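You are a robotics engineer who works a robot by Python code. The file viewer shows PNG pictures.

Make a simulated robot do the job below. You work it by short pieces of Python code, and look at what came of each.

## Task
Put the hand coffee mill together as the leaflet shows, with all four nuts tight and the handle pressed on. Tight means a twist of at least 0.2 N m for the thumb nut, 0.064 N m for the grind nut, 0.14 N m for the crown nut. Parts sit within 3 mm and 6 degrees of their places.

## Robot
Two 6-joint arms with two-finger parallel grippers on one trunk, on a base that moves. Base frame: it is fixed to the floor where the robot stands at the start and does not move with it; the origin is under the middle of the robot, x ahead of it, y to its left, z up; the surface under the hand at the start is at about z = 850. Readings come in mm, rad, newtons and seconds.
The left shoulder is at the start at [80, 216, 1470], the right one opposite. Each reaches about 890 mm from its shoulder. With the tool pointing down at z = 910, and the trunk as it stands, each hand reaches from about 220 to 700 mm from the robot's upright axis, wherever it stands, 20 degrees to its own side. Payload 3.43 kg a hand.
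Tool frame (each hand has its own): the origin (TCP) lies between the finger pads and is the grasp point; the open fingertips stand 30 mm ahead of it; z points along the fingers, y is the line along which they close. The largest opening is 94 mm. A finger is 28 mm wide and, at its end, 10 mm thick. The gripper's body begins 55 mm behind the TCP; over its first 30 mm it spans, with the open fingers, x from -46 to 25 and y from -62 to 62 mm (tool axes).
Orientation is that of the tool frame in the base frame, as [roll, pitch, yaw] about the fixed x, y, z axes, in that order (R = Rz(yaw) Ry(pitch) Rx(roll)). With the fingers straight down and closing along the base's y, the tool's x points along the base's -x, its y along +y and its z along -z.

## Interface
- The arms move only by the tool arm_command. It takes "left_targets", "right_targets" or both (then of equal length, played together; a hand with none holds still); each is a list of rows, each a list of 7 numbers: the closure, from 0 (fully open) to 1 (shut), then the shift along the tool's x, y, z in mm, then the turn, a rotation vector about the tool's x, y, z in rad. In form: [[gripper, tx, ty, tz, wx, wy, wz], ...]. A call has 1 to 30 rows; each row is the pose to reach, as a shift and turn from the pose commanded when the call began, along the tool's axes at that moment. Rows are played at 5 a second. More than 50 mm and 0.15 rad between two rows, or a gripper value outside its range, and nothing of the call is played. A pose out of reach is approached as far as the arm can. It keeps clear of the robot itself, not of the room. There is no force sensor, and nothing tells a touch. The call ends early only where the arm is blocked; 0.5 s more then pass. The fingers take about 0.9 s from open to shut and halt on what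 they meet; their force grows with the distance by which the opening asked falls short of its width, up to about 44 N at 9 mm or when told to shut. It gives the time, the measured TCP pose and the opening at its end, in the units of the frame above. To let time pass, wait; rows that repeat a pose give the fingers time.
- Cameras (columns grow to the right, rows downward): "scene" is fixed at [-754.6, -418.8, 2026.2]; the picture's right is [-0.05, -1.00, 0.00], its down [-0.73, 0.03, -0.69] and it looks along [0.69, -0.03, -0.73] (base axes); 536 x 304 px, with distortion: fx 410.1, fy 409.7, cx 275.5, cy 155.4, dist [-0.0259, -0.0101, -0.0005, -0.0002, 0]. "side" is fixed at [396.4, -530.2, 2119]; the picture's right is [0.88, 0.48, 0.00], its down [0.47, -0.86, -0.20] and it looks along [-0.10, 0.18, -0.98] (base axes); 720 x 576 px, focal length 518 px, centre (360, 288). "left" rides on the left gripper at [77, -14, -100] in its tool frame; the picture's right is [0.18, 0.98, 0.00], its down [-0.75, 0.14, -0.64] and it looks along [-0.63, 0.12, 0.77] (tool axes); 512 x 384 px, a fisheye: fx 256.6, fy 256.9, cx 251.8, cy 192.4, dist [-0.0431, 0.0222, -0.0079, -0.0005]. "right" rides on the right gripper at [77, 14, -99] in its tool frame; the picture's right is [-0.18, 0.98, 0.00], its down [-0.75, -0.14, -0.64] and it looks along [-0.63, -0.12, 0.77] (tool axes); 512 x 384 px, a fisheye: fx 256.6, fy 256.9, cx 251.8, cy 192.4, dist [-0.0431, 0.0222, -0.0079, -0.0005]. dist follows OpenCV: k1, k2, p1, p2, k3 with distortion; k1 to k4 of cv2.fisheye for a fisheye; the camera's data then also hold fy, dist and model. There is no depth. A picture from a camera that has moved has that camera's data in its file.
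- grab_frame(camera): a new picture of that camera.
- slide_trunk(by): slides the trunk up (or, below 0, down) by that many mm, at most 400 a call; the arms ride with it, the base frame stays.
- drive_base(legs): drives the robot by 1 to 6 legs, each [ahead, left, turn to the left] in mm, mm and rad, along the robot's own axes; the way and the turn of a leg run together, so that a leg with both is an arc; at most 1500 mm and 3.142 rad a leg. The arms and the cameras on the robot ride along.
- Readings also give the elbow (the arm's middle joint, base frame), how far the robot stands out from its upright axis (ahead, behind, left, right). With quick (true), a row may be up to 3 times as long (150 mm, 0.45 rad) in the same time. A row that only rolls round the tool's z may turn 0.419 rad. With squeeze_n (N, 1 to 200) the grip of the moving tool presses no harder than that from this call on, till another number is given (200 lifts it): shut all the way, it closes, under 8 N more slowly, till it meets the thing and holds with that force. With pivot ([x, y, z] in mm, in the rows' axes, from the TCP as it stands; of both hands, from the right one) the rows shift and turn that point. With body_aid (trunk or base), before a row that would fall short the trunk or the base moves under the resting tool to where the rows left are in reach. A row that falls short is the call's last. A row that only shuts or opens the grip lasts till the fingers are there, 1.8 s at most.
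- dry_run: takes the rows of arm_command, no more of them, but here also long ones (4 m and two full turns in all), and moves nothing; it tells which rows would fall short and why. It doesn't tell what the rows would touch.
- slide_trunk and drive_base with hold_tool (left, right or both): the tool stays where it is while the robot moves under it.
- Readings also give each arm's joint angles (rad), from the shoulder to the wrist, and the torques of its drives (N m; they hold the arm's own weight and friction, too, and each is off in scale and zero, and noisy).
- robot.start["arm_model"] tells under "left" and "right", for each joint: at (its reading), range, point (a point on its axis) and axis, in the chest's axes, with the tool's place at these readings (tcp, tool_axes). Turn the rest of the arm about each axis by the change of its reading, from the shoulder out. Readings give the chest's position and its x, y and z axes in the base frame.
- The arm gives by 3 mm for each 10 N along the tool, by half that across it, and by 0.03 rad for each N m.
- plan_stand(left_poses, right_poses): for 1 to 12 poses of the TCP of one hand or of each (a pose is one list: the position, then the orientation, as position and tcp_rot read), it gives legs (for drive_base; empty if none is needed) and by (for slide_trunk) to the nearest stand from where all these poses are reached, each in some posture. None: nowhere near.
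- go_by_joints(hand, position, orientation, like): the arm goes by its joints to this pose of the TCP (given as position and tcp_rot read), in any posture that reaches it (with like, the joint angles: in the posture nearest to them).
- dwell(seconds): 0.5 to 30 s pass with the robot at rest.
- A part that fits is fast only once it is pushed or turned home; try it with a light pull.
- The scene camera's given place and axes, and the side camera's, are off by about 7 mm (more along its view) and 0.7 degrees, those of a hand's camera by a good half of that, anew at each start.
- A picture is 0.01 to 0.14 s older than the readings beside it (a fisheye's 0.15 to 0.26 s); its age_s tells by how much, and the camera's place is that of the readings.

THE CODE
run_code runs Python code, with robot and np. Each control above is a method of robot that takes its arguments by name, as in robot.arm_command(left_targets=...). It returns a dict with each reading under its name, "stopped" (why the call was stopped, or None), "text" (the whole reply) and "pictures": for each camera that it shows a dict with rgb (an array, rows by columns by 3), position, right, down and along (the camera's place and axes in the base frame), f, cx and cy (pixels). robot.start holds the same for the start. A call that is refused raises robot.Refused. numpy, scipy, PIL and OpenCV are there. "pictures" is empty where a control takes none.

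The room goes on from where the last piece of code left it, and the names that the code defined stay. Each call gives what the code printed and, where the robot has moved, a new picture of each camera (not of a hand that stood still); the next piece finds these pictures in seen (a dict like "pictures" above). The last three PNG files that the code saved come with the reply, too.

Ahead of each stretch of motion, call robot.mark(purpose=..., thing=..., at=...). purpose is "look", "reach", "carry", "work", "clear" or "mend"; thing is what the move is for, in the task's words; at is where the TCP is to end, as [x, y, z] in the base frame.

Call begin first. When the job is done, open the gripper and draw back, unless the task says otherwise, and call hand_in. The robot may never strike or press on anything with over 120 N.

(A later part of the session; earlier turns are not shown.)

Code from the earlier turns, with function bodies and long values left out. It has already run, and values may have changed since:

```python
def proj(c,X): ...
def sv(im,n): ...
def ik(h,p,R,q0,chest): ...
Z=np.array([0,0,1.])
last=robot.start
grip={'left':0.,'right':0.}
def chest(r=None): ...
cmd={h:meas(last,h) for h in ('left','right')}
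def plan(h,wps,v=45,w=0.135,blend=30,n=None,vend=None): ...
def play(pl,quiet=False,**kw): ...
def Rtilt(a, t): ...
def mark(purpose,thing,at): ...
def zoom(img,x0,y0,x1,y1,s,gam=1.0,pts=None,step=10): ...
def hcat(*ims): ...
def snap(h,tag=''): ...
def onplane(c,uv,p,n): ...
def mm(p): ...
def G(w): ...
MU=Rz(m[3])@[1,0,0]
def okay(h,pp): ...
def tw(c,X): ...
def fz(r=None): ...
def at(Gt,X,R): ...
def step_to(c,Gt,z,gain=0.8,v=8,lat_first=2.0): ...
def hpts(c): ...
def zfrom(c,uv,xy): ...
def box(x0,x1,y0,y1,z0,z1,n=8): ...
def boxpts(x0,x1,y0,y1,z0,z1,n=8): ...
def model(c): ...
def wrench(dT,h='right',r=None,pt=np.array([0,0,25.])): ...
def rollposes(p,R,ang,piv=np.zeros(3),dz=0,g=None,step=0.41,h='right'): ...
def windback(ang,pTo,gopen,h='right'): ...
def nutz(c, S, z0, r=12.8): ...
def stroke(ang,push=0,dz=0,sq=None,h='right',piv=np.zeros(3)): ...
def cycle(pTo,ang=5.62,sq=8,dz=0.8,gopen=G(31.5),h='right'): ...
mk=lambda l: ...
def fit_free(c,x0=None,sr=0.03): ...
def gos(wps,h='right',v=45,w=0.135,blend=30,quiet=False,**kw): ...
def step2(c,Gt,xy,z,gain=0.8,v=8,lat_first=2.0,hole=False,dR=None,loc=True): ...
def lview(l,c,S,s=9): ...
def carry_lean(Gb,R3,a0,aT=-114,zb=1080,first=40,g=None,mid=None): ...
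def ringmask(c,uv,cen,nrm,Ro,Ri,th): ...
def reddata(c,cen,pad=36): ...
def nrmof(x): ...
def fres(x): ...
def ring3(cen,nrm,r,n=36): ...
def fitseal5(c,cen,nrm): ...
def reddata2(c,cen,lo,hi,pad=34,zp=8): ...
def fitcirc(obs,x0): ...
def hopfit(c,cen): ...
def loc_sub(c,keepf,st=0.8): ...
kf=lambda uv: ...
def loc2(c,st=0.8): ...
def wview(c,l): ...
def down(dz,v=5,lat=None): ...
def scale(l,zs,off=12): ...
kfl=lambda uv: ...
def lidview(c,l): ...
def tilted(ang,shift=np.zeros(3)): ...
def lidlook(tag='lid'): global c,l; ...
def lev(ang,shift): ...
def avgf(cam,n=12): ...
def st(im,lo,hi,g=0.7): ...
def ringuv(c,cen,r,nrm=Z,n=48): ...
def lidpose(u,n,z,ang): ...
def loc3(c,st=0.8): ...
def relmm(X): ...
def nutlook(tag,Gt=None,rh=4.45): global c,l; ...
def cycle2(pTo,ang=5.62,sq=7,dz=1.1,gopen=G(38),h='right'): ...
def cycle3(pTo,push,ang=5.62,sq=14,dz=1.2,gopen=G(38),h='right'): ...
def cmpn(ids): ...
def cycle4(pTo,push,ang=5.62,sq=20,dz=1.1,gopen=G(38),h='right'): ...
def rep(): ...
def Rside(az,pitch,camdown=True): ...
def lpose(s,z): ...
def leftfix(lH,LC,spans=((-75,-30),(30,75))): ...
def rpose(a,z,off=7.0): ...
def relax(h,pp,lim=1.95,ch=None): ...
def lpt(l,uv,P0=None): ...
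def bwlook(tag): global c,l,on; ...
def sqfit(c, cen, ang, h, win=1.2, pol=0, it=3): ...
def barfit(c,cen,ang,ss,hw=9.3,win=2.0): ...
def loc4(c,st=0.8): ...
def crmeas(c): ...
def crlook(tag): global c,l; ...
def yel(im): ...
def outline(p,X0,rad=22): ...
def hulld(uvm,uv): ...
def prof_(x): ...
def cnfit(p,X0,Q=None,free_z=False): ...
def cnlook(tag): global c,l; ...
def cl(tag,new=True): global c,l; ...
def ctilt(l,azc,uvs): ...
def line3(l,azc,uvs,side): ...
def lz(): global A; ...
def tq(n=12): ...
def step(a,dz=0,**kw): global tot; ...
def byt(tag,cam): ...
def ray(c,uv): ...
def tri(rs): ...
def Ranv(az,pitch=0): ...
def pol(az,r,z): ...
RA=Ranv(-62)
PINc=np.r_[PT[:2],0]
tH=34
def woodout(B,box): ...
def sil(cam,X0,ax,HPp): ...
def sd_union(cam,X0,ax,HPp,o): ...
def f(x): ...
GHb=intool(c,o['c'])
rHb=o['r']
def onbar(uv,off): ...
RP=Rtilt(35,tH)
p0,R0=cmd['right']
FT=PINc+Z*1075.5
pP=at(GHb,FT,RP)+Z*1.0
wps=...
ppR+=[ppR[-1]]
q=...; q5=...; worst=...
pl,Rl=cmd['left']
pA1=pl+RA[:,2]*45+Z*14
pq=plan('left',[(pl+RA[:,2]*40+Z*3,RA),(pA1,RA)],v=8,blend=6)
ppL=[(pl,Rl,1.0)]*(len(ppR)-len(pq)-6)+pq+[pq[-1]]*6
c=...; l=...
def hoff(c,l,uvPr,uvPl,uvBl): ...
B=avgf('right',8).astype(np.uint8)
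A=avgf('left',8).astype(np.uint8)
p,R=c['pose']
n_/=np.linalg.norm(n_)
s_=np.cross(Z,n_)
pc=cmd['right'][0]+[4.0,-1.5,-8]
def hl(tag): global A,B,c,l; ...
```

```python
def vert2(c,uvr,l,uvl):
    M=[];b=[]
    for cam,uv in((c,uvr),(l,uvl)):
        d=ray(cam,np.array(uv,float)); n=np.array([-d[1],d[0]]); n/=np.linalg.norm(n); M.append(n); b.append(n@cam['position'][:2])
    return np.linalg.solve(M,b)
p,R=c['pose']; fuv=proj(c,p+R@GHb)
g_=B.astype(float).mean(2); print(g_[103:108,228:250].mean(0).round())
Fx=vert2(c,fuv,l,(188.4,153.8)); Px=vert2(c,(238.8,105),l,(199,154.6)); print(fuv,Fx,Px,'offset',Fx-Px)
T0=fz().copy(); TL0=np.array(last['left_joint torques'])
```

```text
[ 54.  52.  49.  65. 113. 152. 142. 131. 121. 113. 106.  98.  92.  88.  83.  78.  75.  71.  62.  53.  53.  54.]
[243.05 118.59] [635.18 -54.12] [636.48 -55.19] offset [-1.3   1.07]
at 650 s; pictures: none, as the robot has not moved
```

```python
pc=cmd['right'][0]+[1.3,-1.1,-2.6]
gos([(pc,)],v=2,blend=1); hl('h3')
g_=B.astype(float).mean(2); print(g_[103:108,228:253].mean(0).round())
```

```text
right t 650.8 p [ 629.   -60.6 1105.8] err [-0.36  2.95 -1.56] rot err [0.2  0.1  0.13] w 30.4 q [-0.14  0.18  0.    1.96  0.39 -1.67 -0.6 ] chest z 1484.9 stop None
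T [ 0.07 12.32 -0.11  6.74  0.32  0.64 -0.02] L [-0.78  7.73  0.27  8.59  0.5  -0.19  0.04] [621.4, -34.9, 1034.7]
[ 59.  54.  48.  43.  42.  40.  58. 120. 140. 140. 135. 130. 125. 119. 113. 108. 105. 100.  96.  93.  87.  67.  55.  53.  53.]
at 651 s; pictures: scene, side, a.png
```

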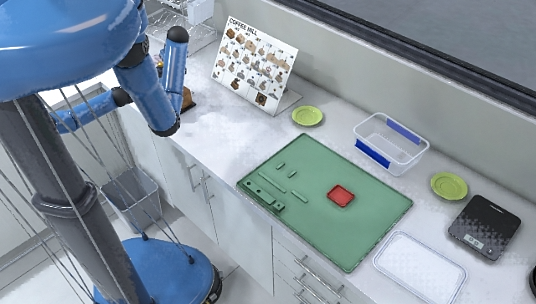

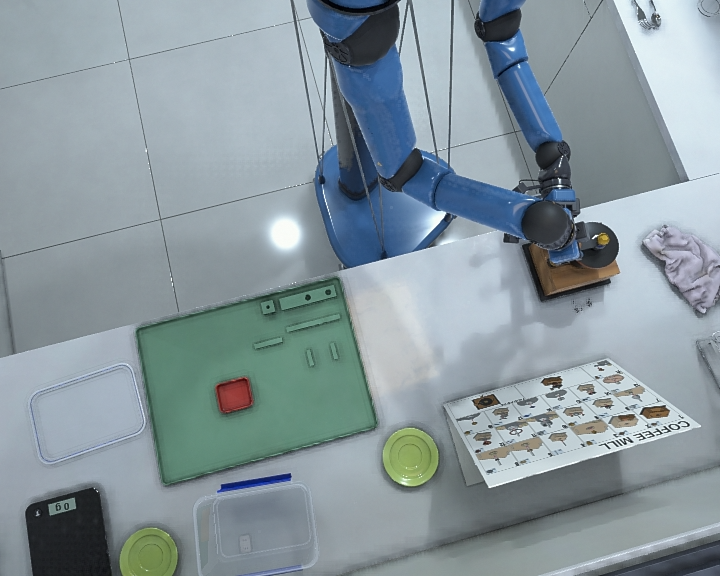

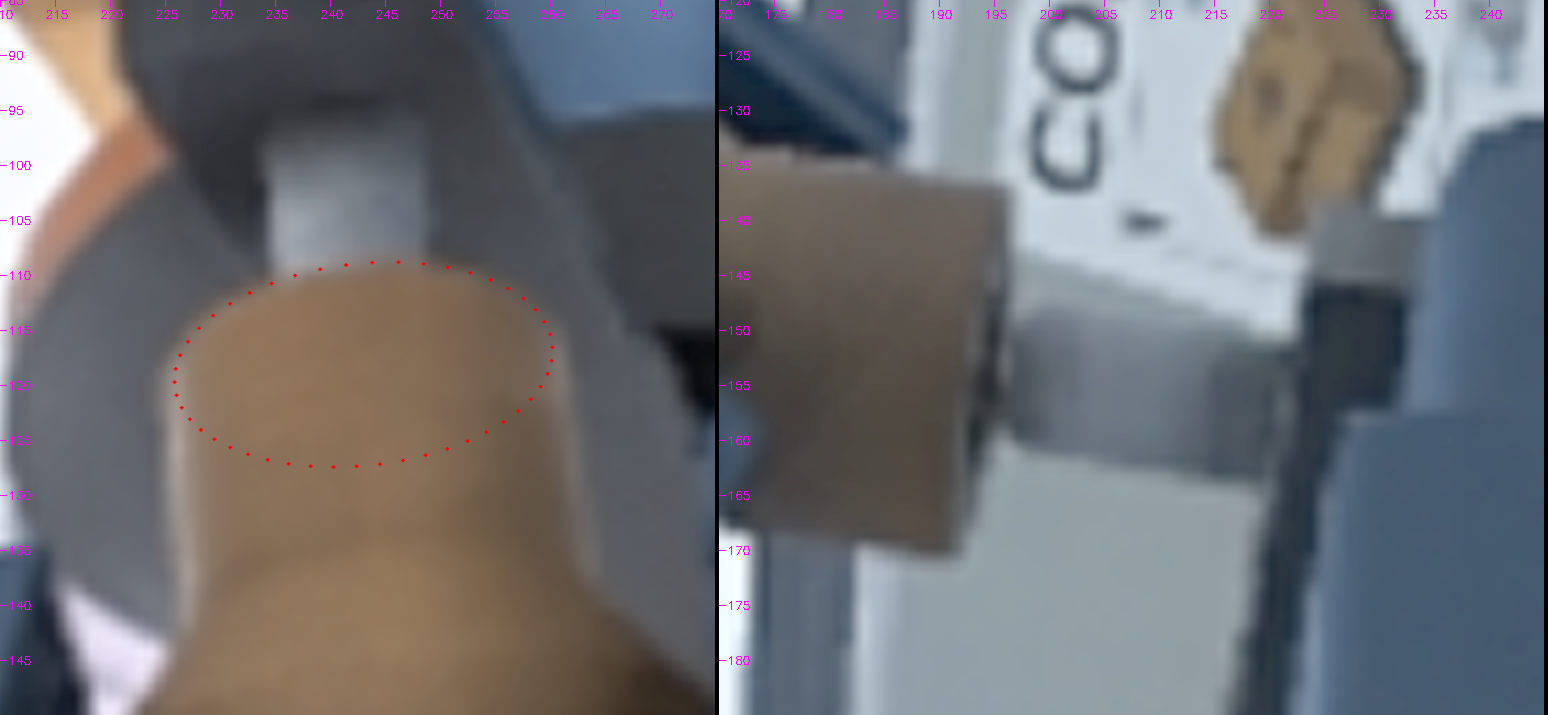

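```python
T0=(T0+fz())/2; TL0=(TL0+np.array(last['left_joint torques']))/2
down(6,v=2.5,lat=np.array([0.3,0.0,0])); hl('h4')
```

```text
down 6 F [-1.1 -0.9  4.7] z 1102.7 cmd 1101.4
T [ 0.64  9.59 -0.2   4.97  0.03  0.47 -0.06] L [-1.22 10.52  0.38 10.8   0.98 -0.72  0.08] [623.2, -32.8, 1033.9]
at 652 s; pictures: scene, right, side, a.png
```

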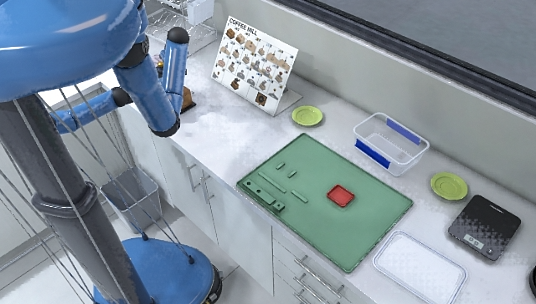

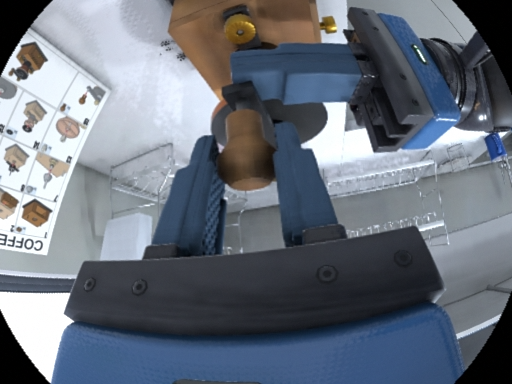

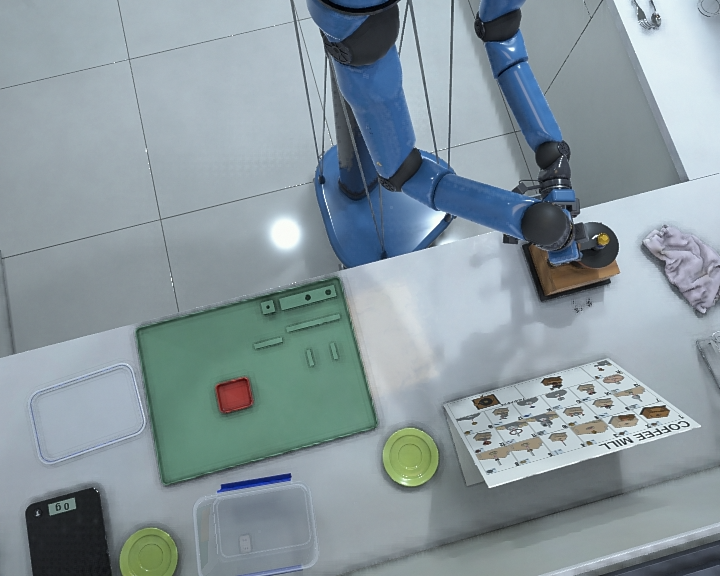

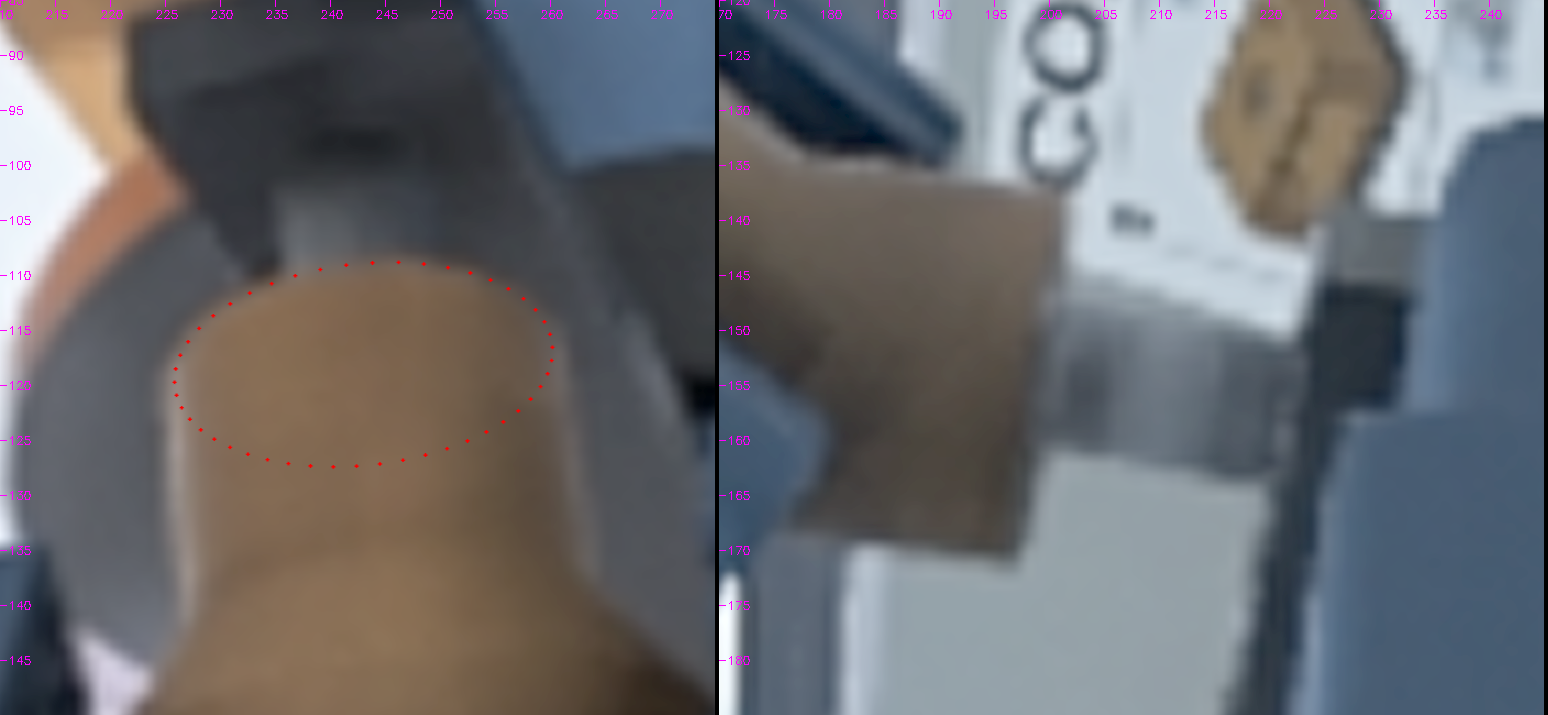

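```python
def press(dz,up,n=4,lat=np.zeros(3),latL=np.zeros(3),**kw):
    pr,Rr=cmd['right']; pl,Rl=cmd['left']; ss=list(np.arange(1,n+1)/n)+[1]
    play({'right':[(pr+(lat-Z*dz)*s,Rr,1.0) for s in ss],'left':[(pl+(latL+Z*up)*s,Rl,1.0) for s in ss]},quiet=True,**kw)
    print('F right',wrench(fz()-T0),'F left',wrench(np.array(last['left_joint torques'])-TL0,h='left'),'R',last['right_position'],'cmd',cmd['right'][0].round(1),'L',last['left_position'],'cmd',cmd['left'][0].round(1),'w',last['right_width'])
mark('work','handle',cmd['right'][0]-Z*12)
press(5,2.0,squeeze_n=200); hl('h5')
```

```text
F right [-0.  -0.2 -0.3] F left [-0.4  1.7 -0.3] R [631.5, -60.0, 1093.1] cmd [ 629.7  -63.5 1096.4] L [621.9, -33.2, 1036.9] cmd [ 622.3  -35.9 1036. ] w 30.0
T [ 0.13 11.81 -0.14  7.02  0.3   0.72  0.01] L [-0.26  7.31  0.88  8.31  0.66 -0.29 -0.05] [621.9, -33.2, 1036.9]
at 653 s; pictures: scene, right, left, side, a.png
```

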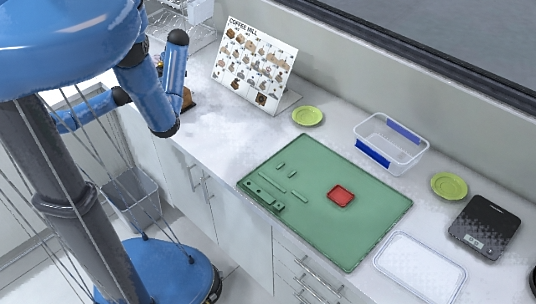

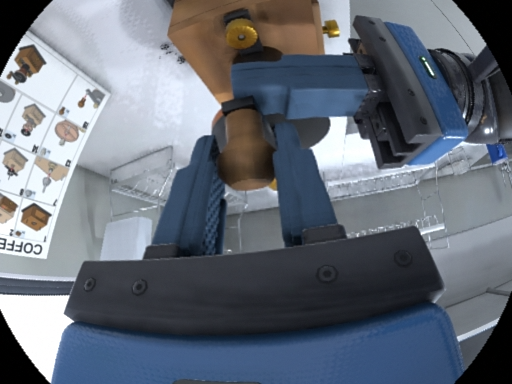

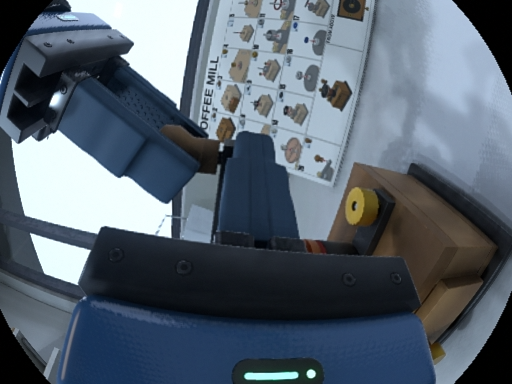

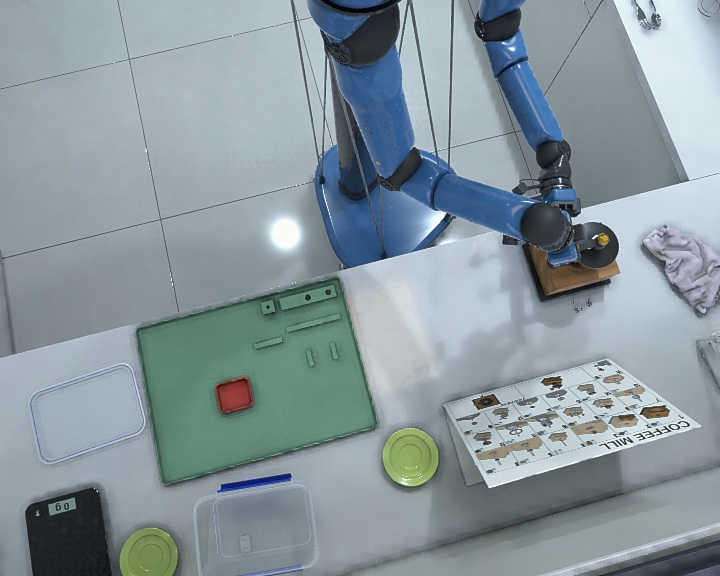

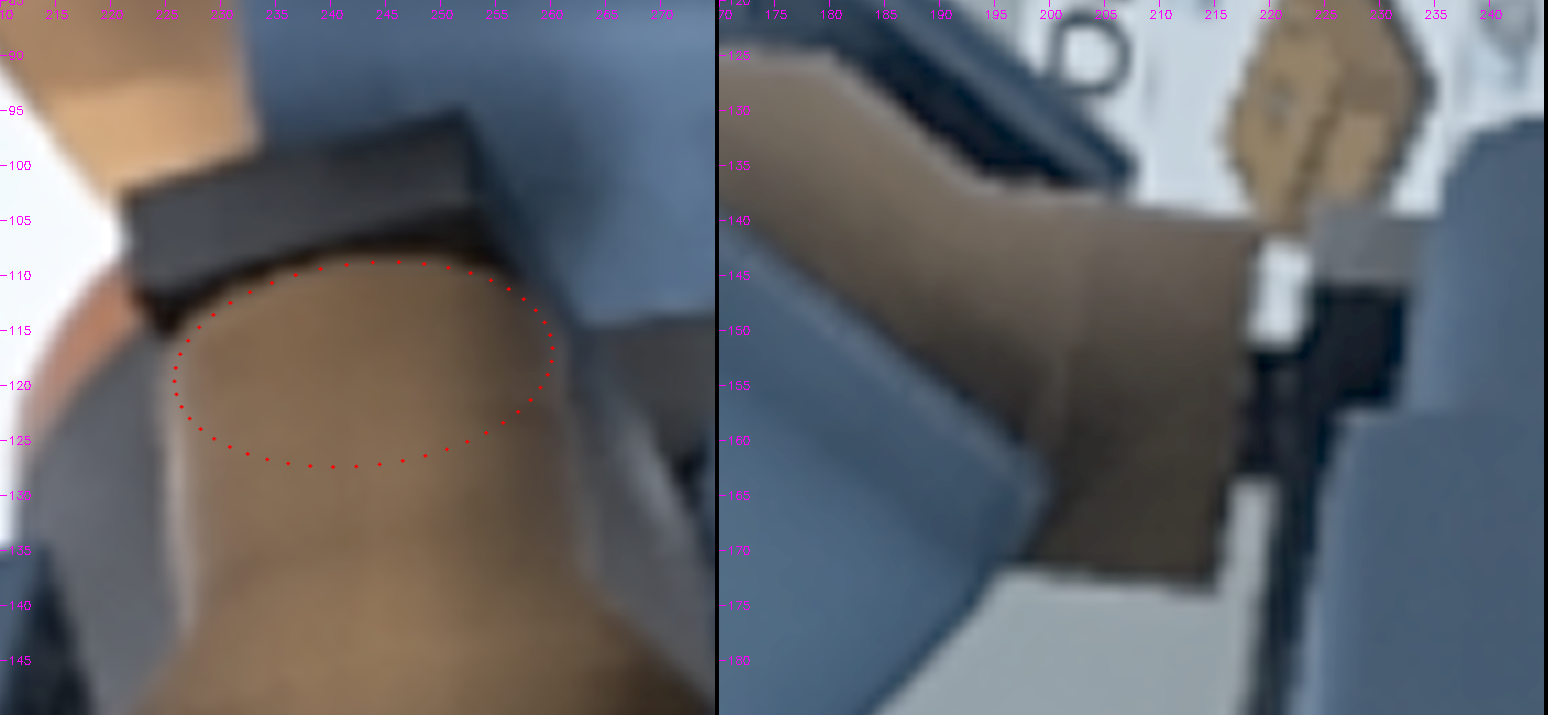

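```python
T0=(T0*2+fz())/3
press(7,1.5,lat=np.array([0.4,0.8,0])); hl('h6')
```

```text
F right [-4.  -1.   9.4] F left [ 3.9  1.9 -5. ] R [629.7, -59.9, 1091.2] cmd [ 630.1  -62.7 1089.4] L [623.2, -34.7, 1035.1] cmd [ 622.3  -35.9 1037.5] w 30.0
T [-1.17  8.48 -0.09  3.66 -0.08  0.36  0.  ] L [-2.38  9.48  0.   10.91  0.87 -1.57  0.07] [623.2, -34.7, 1035.1]
at 654 s; pictures: scene, side, a.png
```

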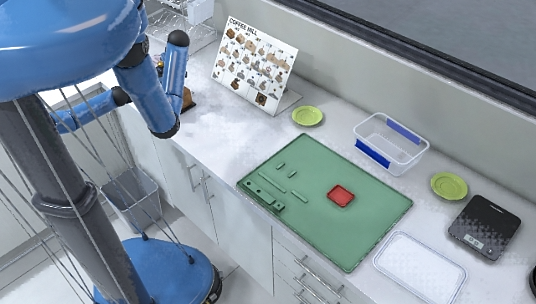

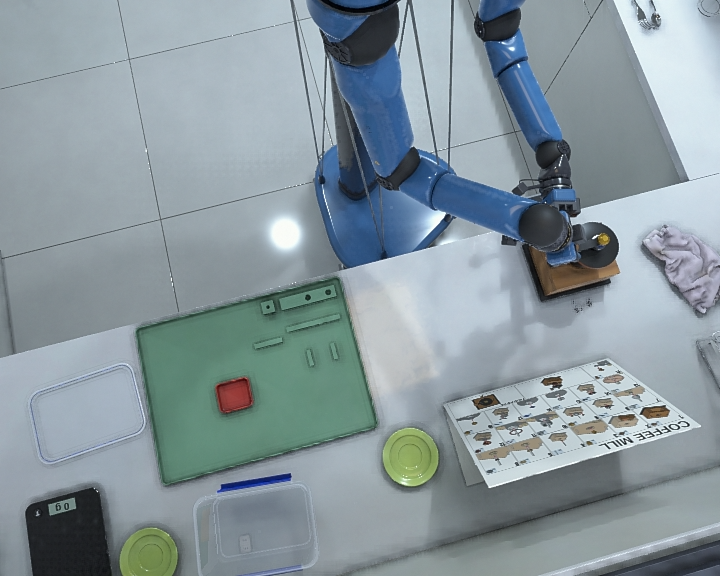

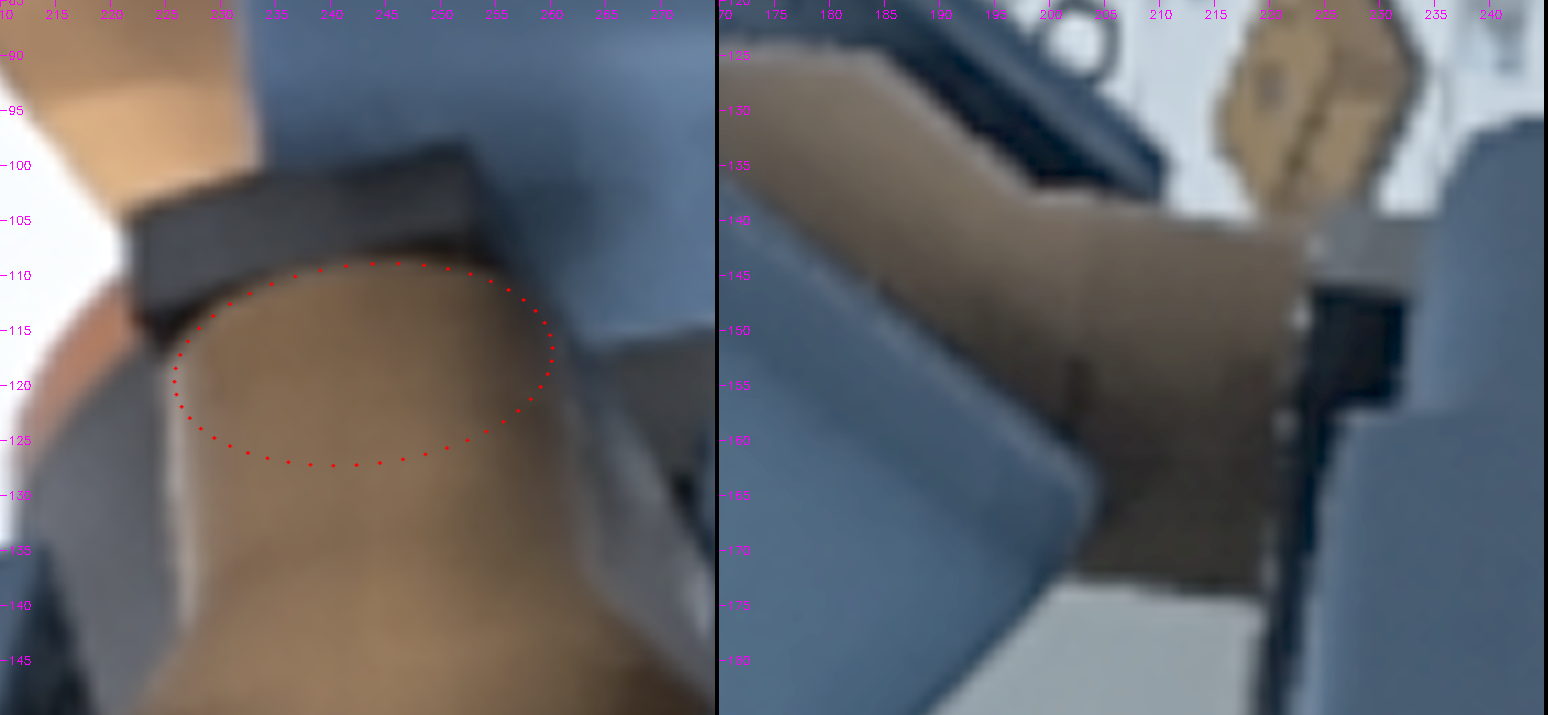

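```python
press(7.5,6,lat=-MU*1.0,n=4); hl('h7')
```

```text
F right [-3.4 -3.3 21.7] F left [  3.9   3.  -18.4] R [630.0, -60.2, 1091.4] cmd [ 629.3  -63.4 1081.9] L [622.8, -34.2, 1035.3] cmd [ 622.3  -35.9 1043.5] w 29.7
T [ 0.69  2.76 -0.12 -1.38 -1.4  -0.66 -0.16] L [-2.56 15.77  0.67 18.13  2.12 -2.37  0.06] [622.8, -34.2, 1035.3]
at 655 s; pictures: scene, side, a.png
```

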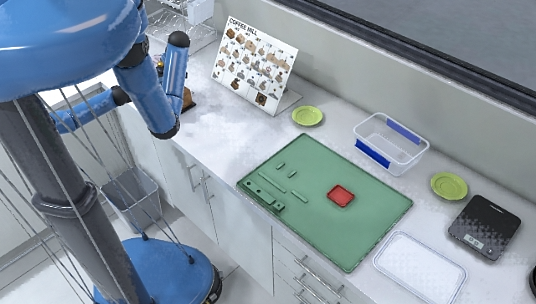

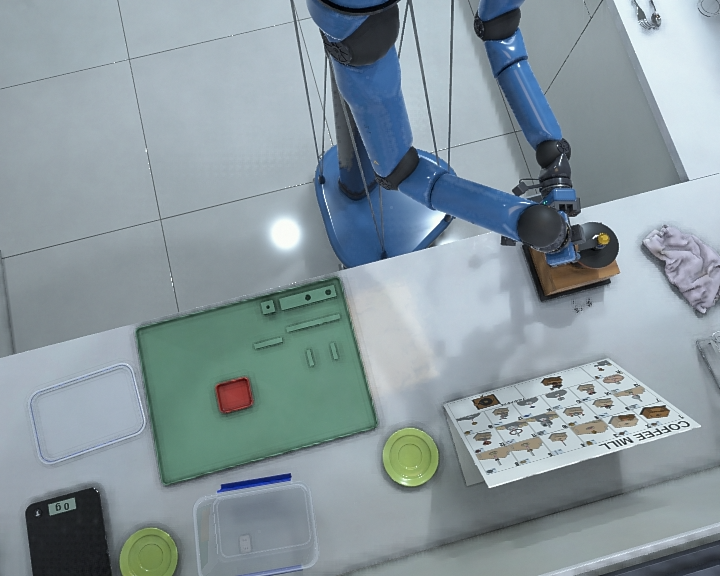

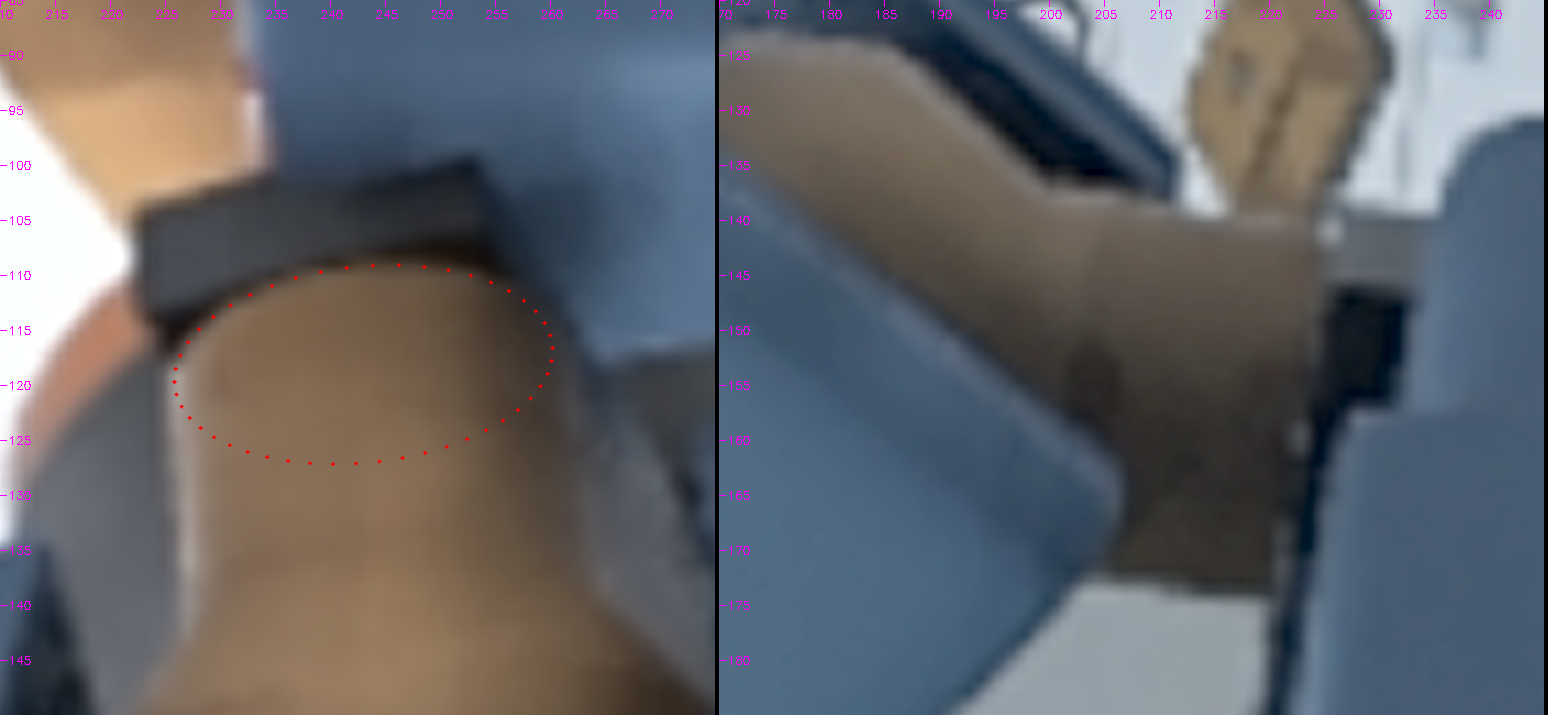

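```python
press(-19,-13,lat=MU*1.0,n=6); hl('h8')
```

```text
F right [ 0.7  0.8 -4.3] F left [-0.2  1.5 -0.8] R [630.8, -58.8, 1097.9] cmd [ 630.1  -62.7 1100.9] L [622.0, -34.1, 1030.8] cmd [ 622.3  -35.9 1030.5] w 29.7
T [ 0.05 13.74 -0.14  8.35  0.68  0.89  0.02] L [-0.23  7.53  0.55  9.05  0.54 -0.37  0.06] [622.0, -34.1, 1030.8]
at 657 s; pictures: scene, right, left, side, a.png
```

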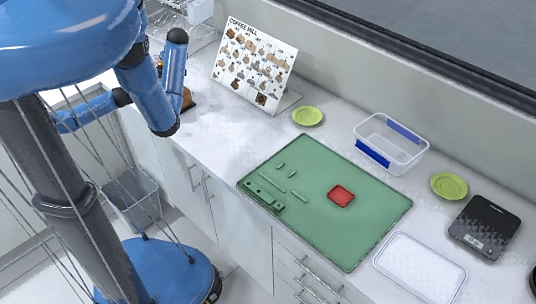

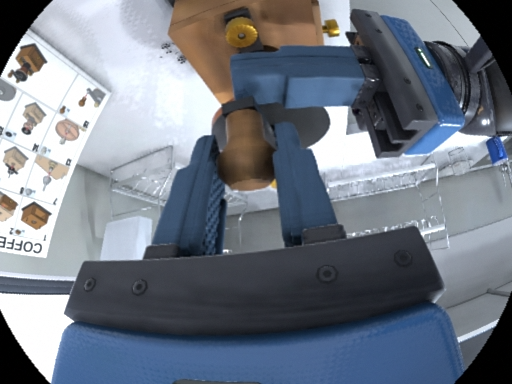

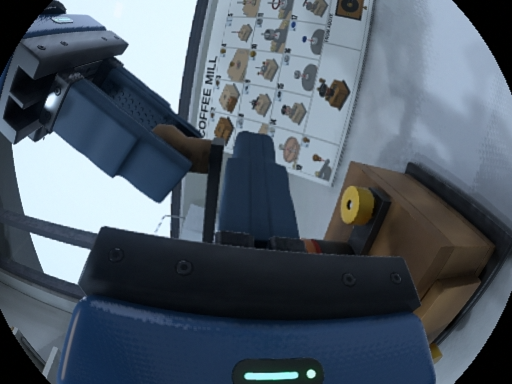

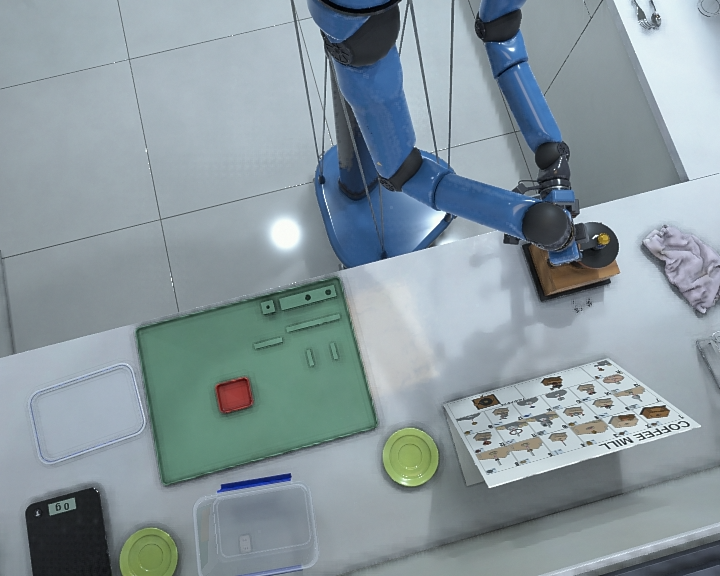

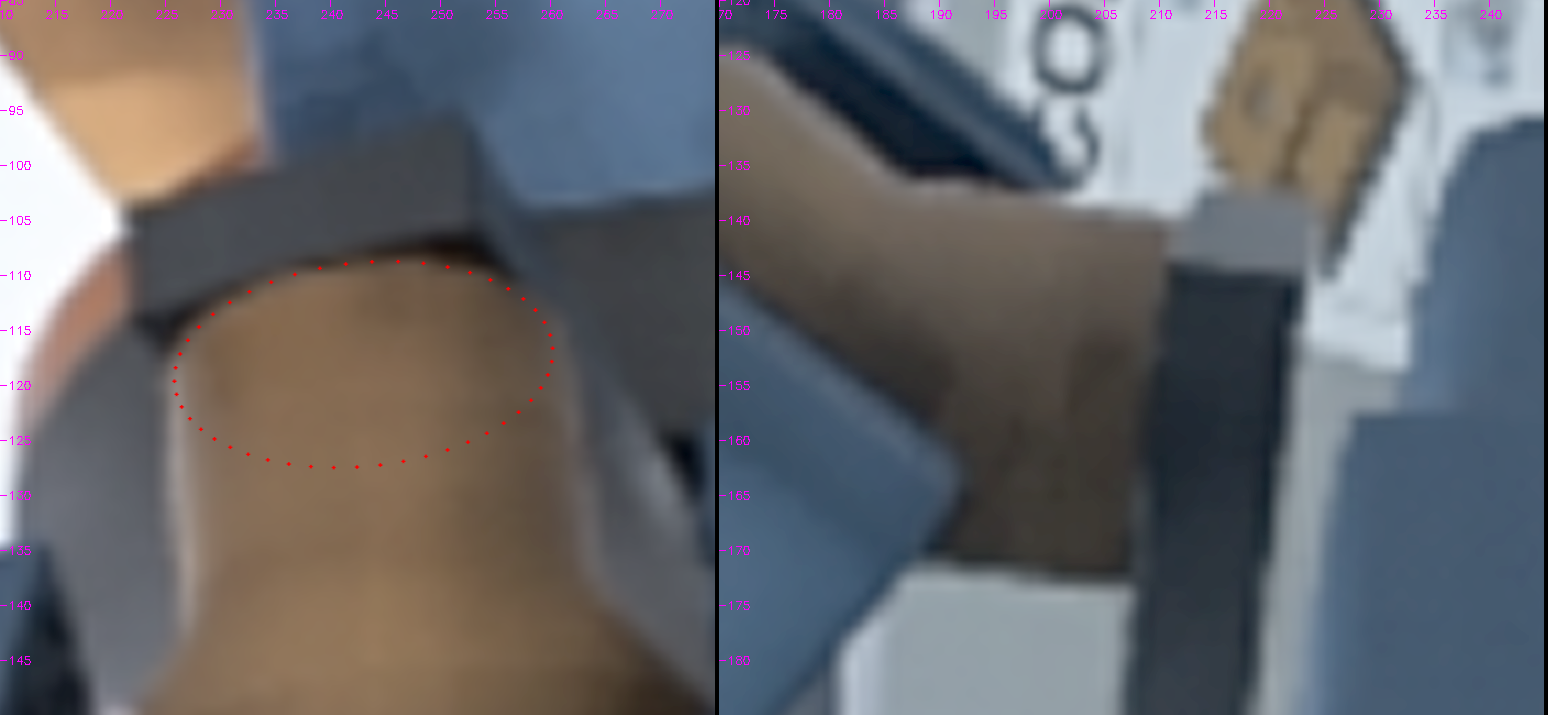

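```python
pr,Rr=cmd['right']; pl,Rl=cmd['left']
pr1=pr-Z*8
mark('clear','handle',pr1-Rr[:,2]*95+Z*10)
# first the left slides out from under the crank while the right eases down
pL1=plan('left',[(pl-Rl[:,2]*12-Z*3,Rl),(pl-Rl[:,2]*50-Z*3,Rl)],n=4,blend=4)
pR1=[(pr+(pr1-pr)*s,Rr,1.0) for s in (0.3,0.7,1,1)]
cR,cL,gR,gL=cmd['right'],cmd['left'],grip['right'],grip['left']
cmd['right']=(pr1,Rr); cmd['left']=(pL1[-1][0],Rl); grip['right']=G(56)
pR2=plan('right',[(pr1-Rr[:,2]*40+Z*15,Rr,G(66)),(pr1-Rr[:,2]*105+Z*5,Rtilt(32,44),0.0)],v=28,blend=15)
pL2=plan('left',[(pl-Rl[:,2]*80,Rl,0.7),(pl-Rl[:,2]*150+Z*35,Rl,0.0)],n=len(pR2)+1,blend=15)
cmd['right'],cmd['left'],grip['right'],grip['left']=cR,cL,gR,gL
ppR=pR1+[(pr1,Rr,G(56))]+pR2; ppL=pL1+pL2; ppR+=[ppR[-1]]; ppL+=[ppL[-1]]
for h,pp in(('right',ppR),('left',ppL)):
    q=np.array(last[h+'_joint angles']); w=0
    for p,R,g in pp: q,e=ik(h,p,R,q,chest()); w=max(w,e)
    print(h,len(pp),q.round(2),w,pp[-1][0].round())
ok_=okay('right',ppR) and okay('left',ppL); print(ok_)
if ok_:
    play({'right':ppR,'left':ppL})
    c=snap('right','final'); l=snap('left','final'); B=avgf('right',6).astype(np.uint8); A=avgf('left',6).astype(np.uint8)
    sv(zoom(B,130,0,380,200,4.5,0.8),'a.png'); sv(np.ascontiguousarray(np.rot90(zoom(A,170,70,450,300,4,0.65,step=0),-1)),'b.png')
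```

```text
right 11 [ 0.03  0.12  0.    2.26  0.57 -1.78 -0.56] 2.9407769538947353e-12 [ 582.  -96. 1185.]
left 11 [-0.04 -0.41  0.    1.87  1.68 -0.78 -0.15] 4.025726365964172e-12 [ 552.   97. 1066.]
True
right t 659.5 p [ 581.3  -93.4 1182.4] err [-0.66  3.03 -2.51] rot err [ 0.03  0.08 -0.1 ] w 94.1 q [ 0.02  0.11  0.    2.26  0.56 -1.77 -0.56] chest z 1483.4 stop None
left t 659.5 p [ 550.7   98.4 1065.1] err [-1.14  1.82 -0.4 ] rot err [ 0.11 -0.07 -0.01] w 93.8 q [-0.03 -0.41  0.    1.87  1.68 -0.79 -0.16] chest z 1483.4 stop None
at 660 s; pictures: scene, right, left, side, a.png, b.png
```

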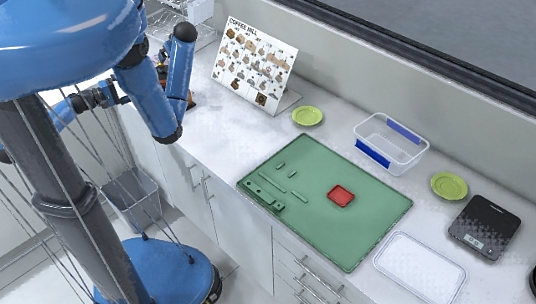

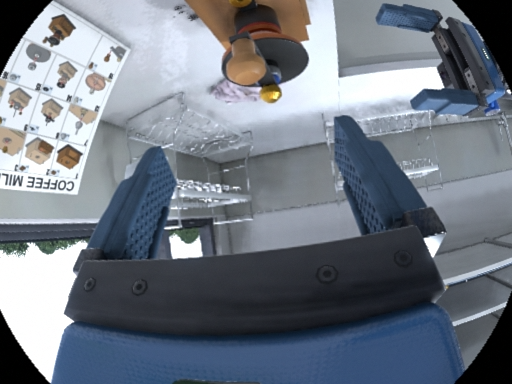

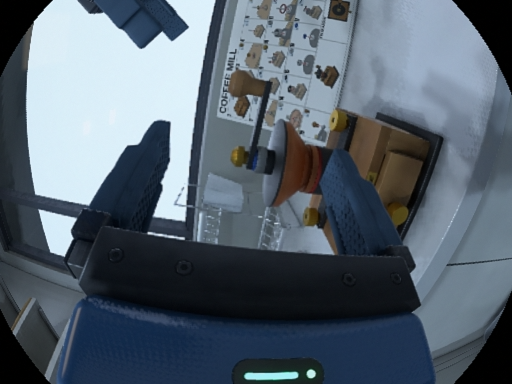

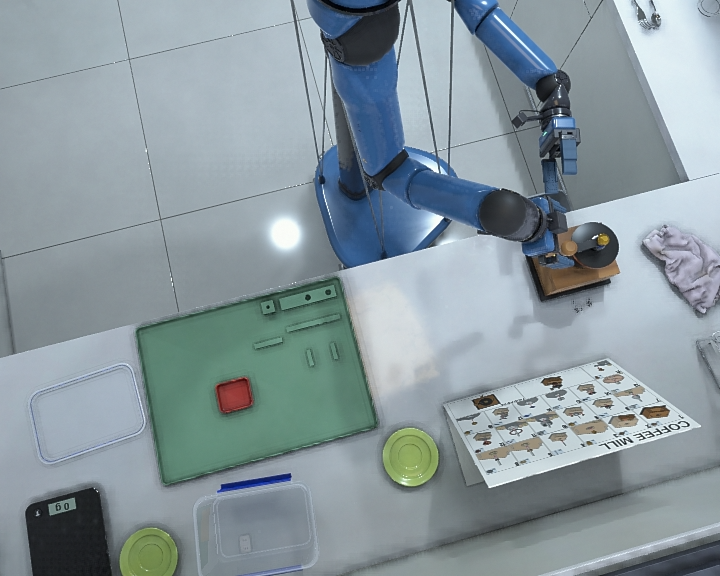

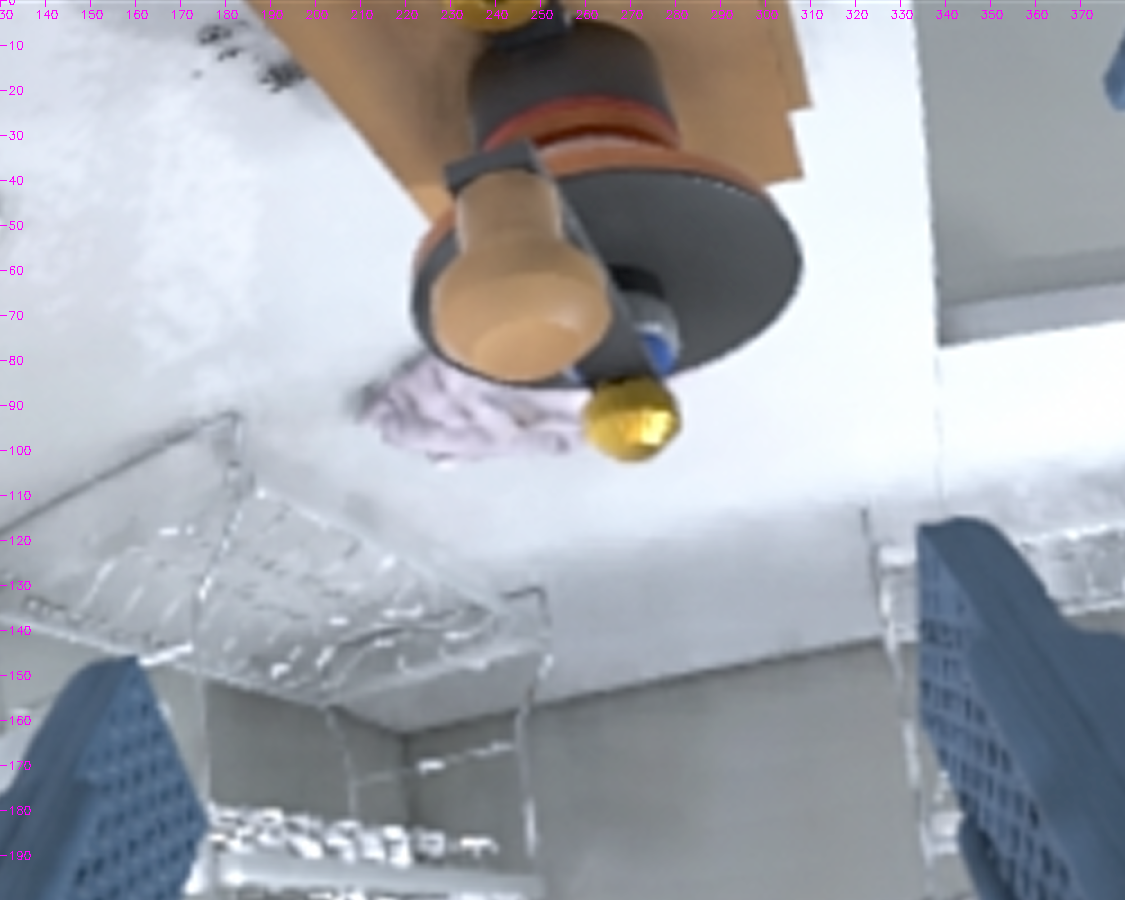

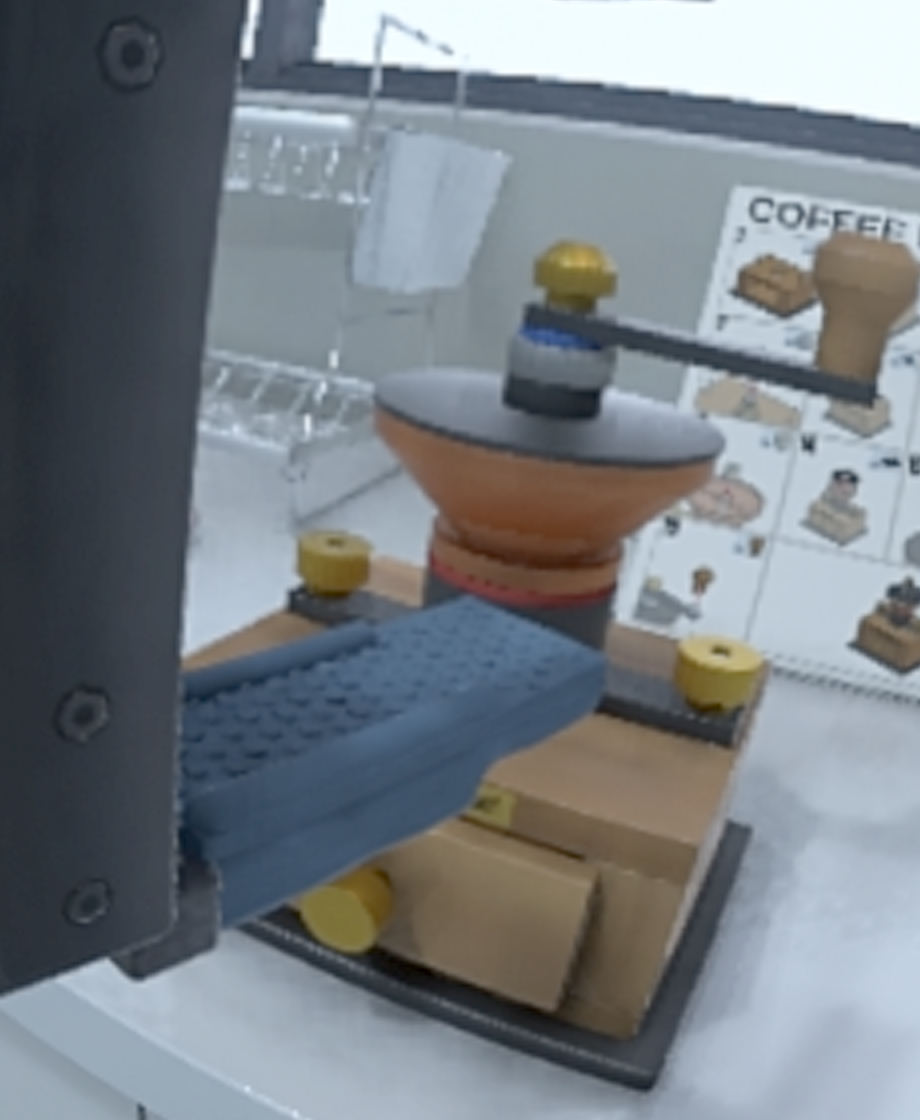

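```python
A=avgf('left',14).astype(np.uint8)
sv(hcat(zoom(A,225,65,290,180,7.5,0.6,step=5),zoom(A,350,110,450,240,6.635,0.5,step=10)),'a.png')
S=avgf('side',6).astype(np.uint8); S0=robot.start['pictures']['side']['rgb']
sv(hcat(S0,S),'b.png')
Sc=avgf('scene',6).astype(np.uint8); sv(hcat(robot.start['pictures']['scene']['rgb'],Sc),'c.png')
```

```text
at 660 s; pictures: a.png, b.png, c.png
```

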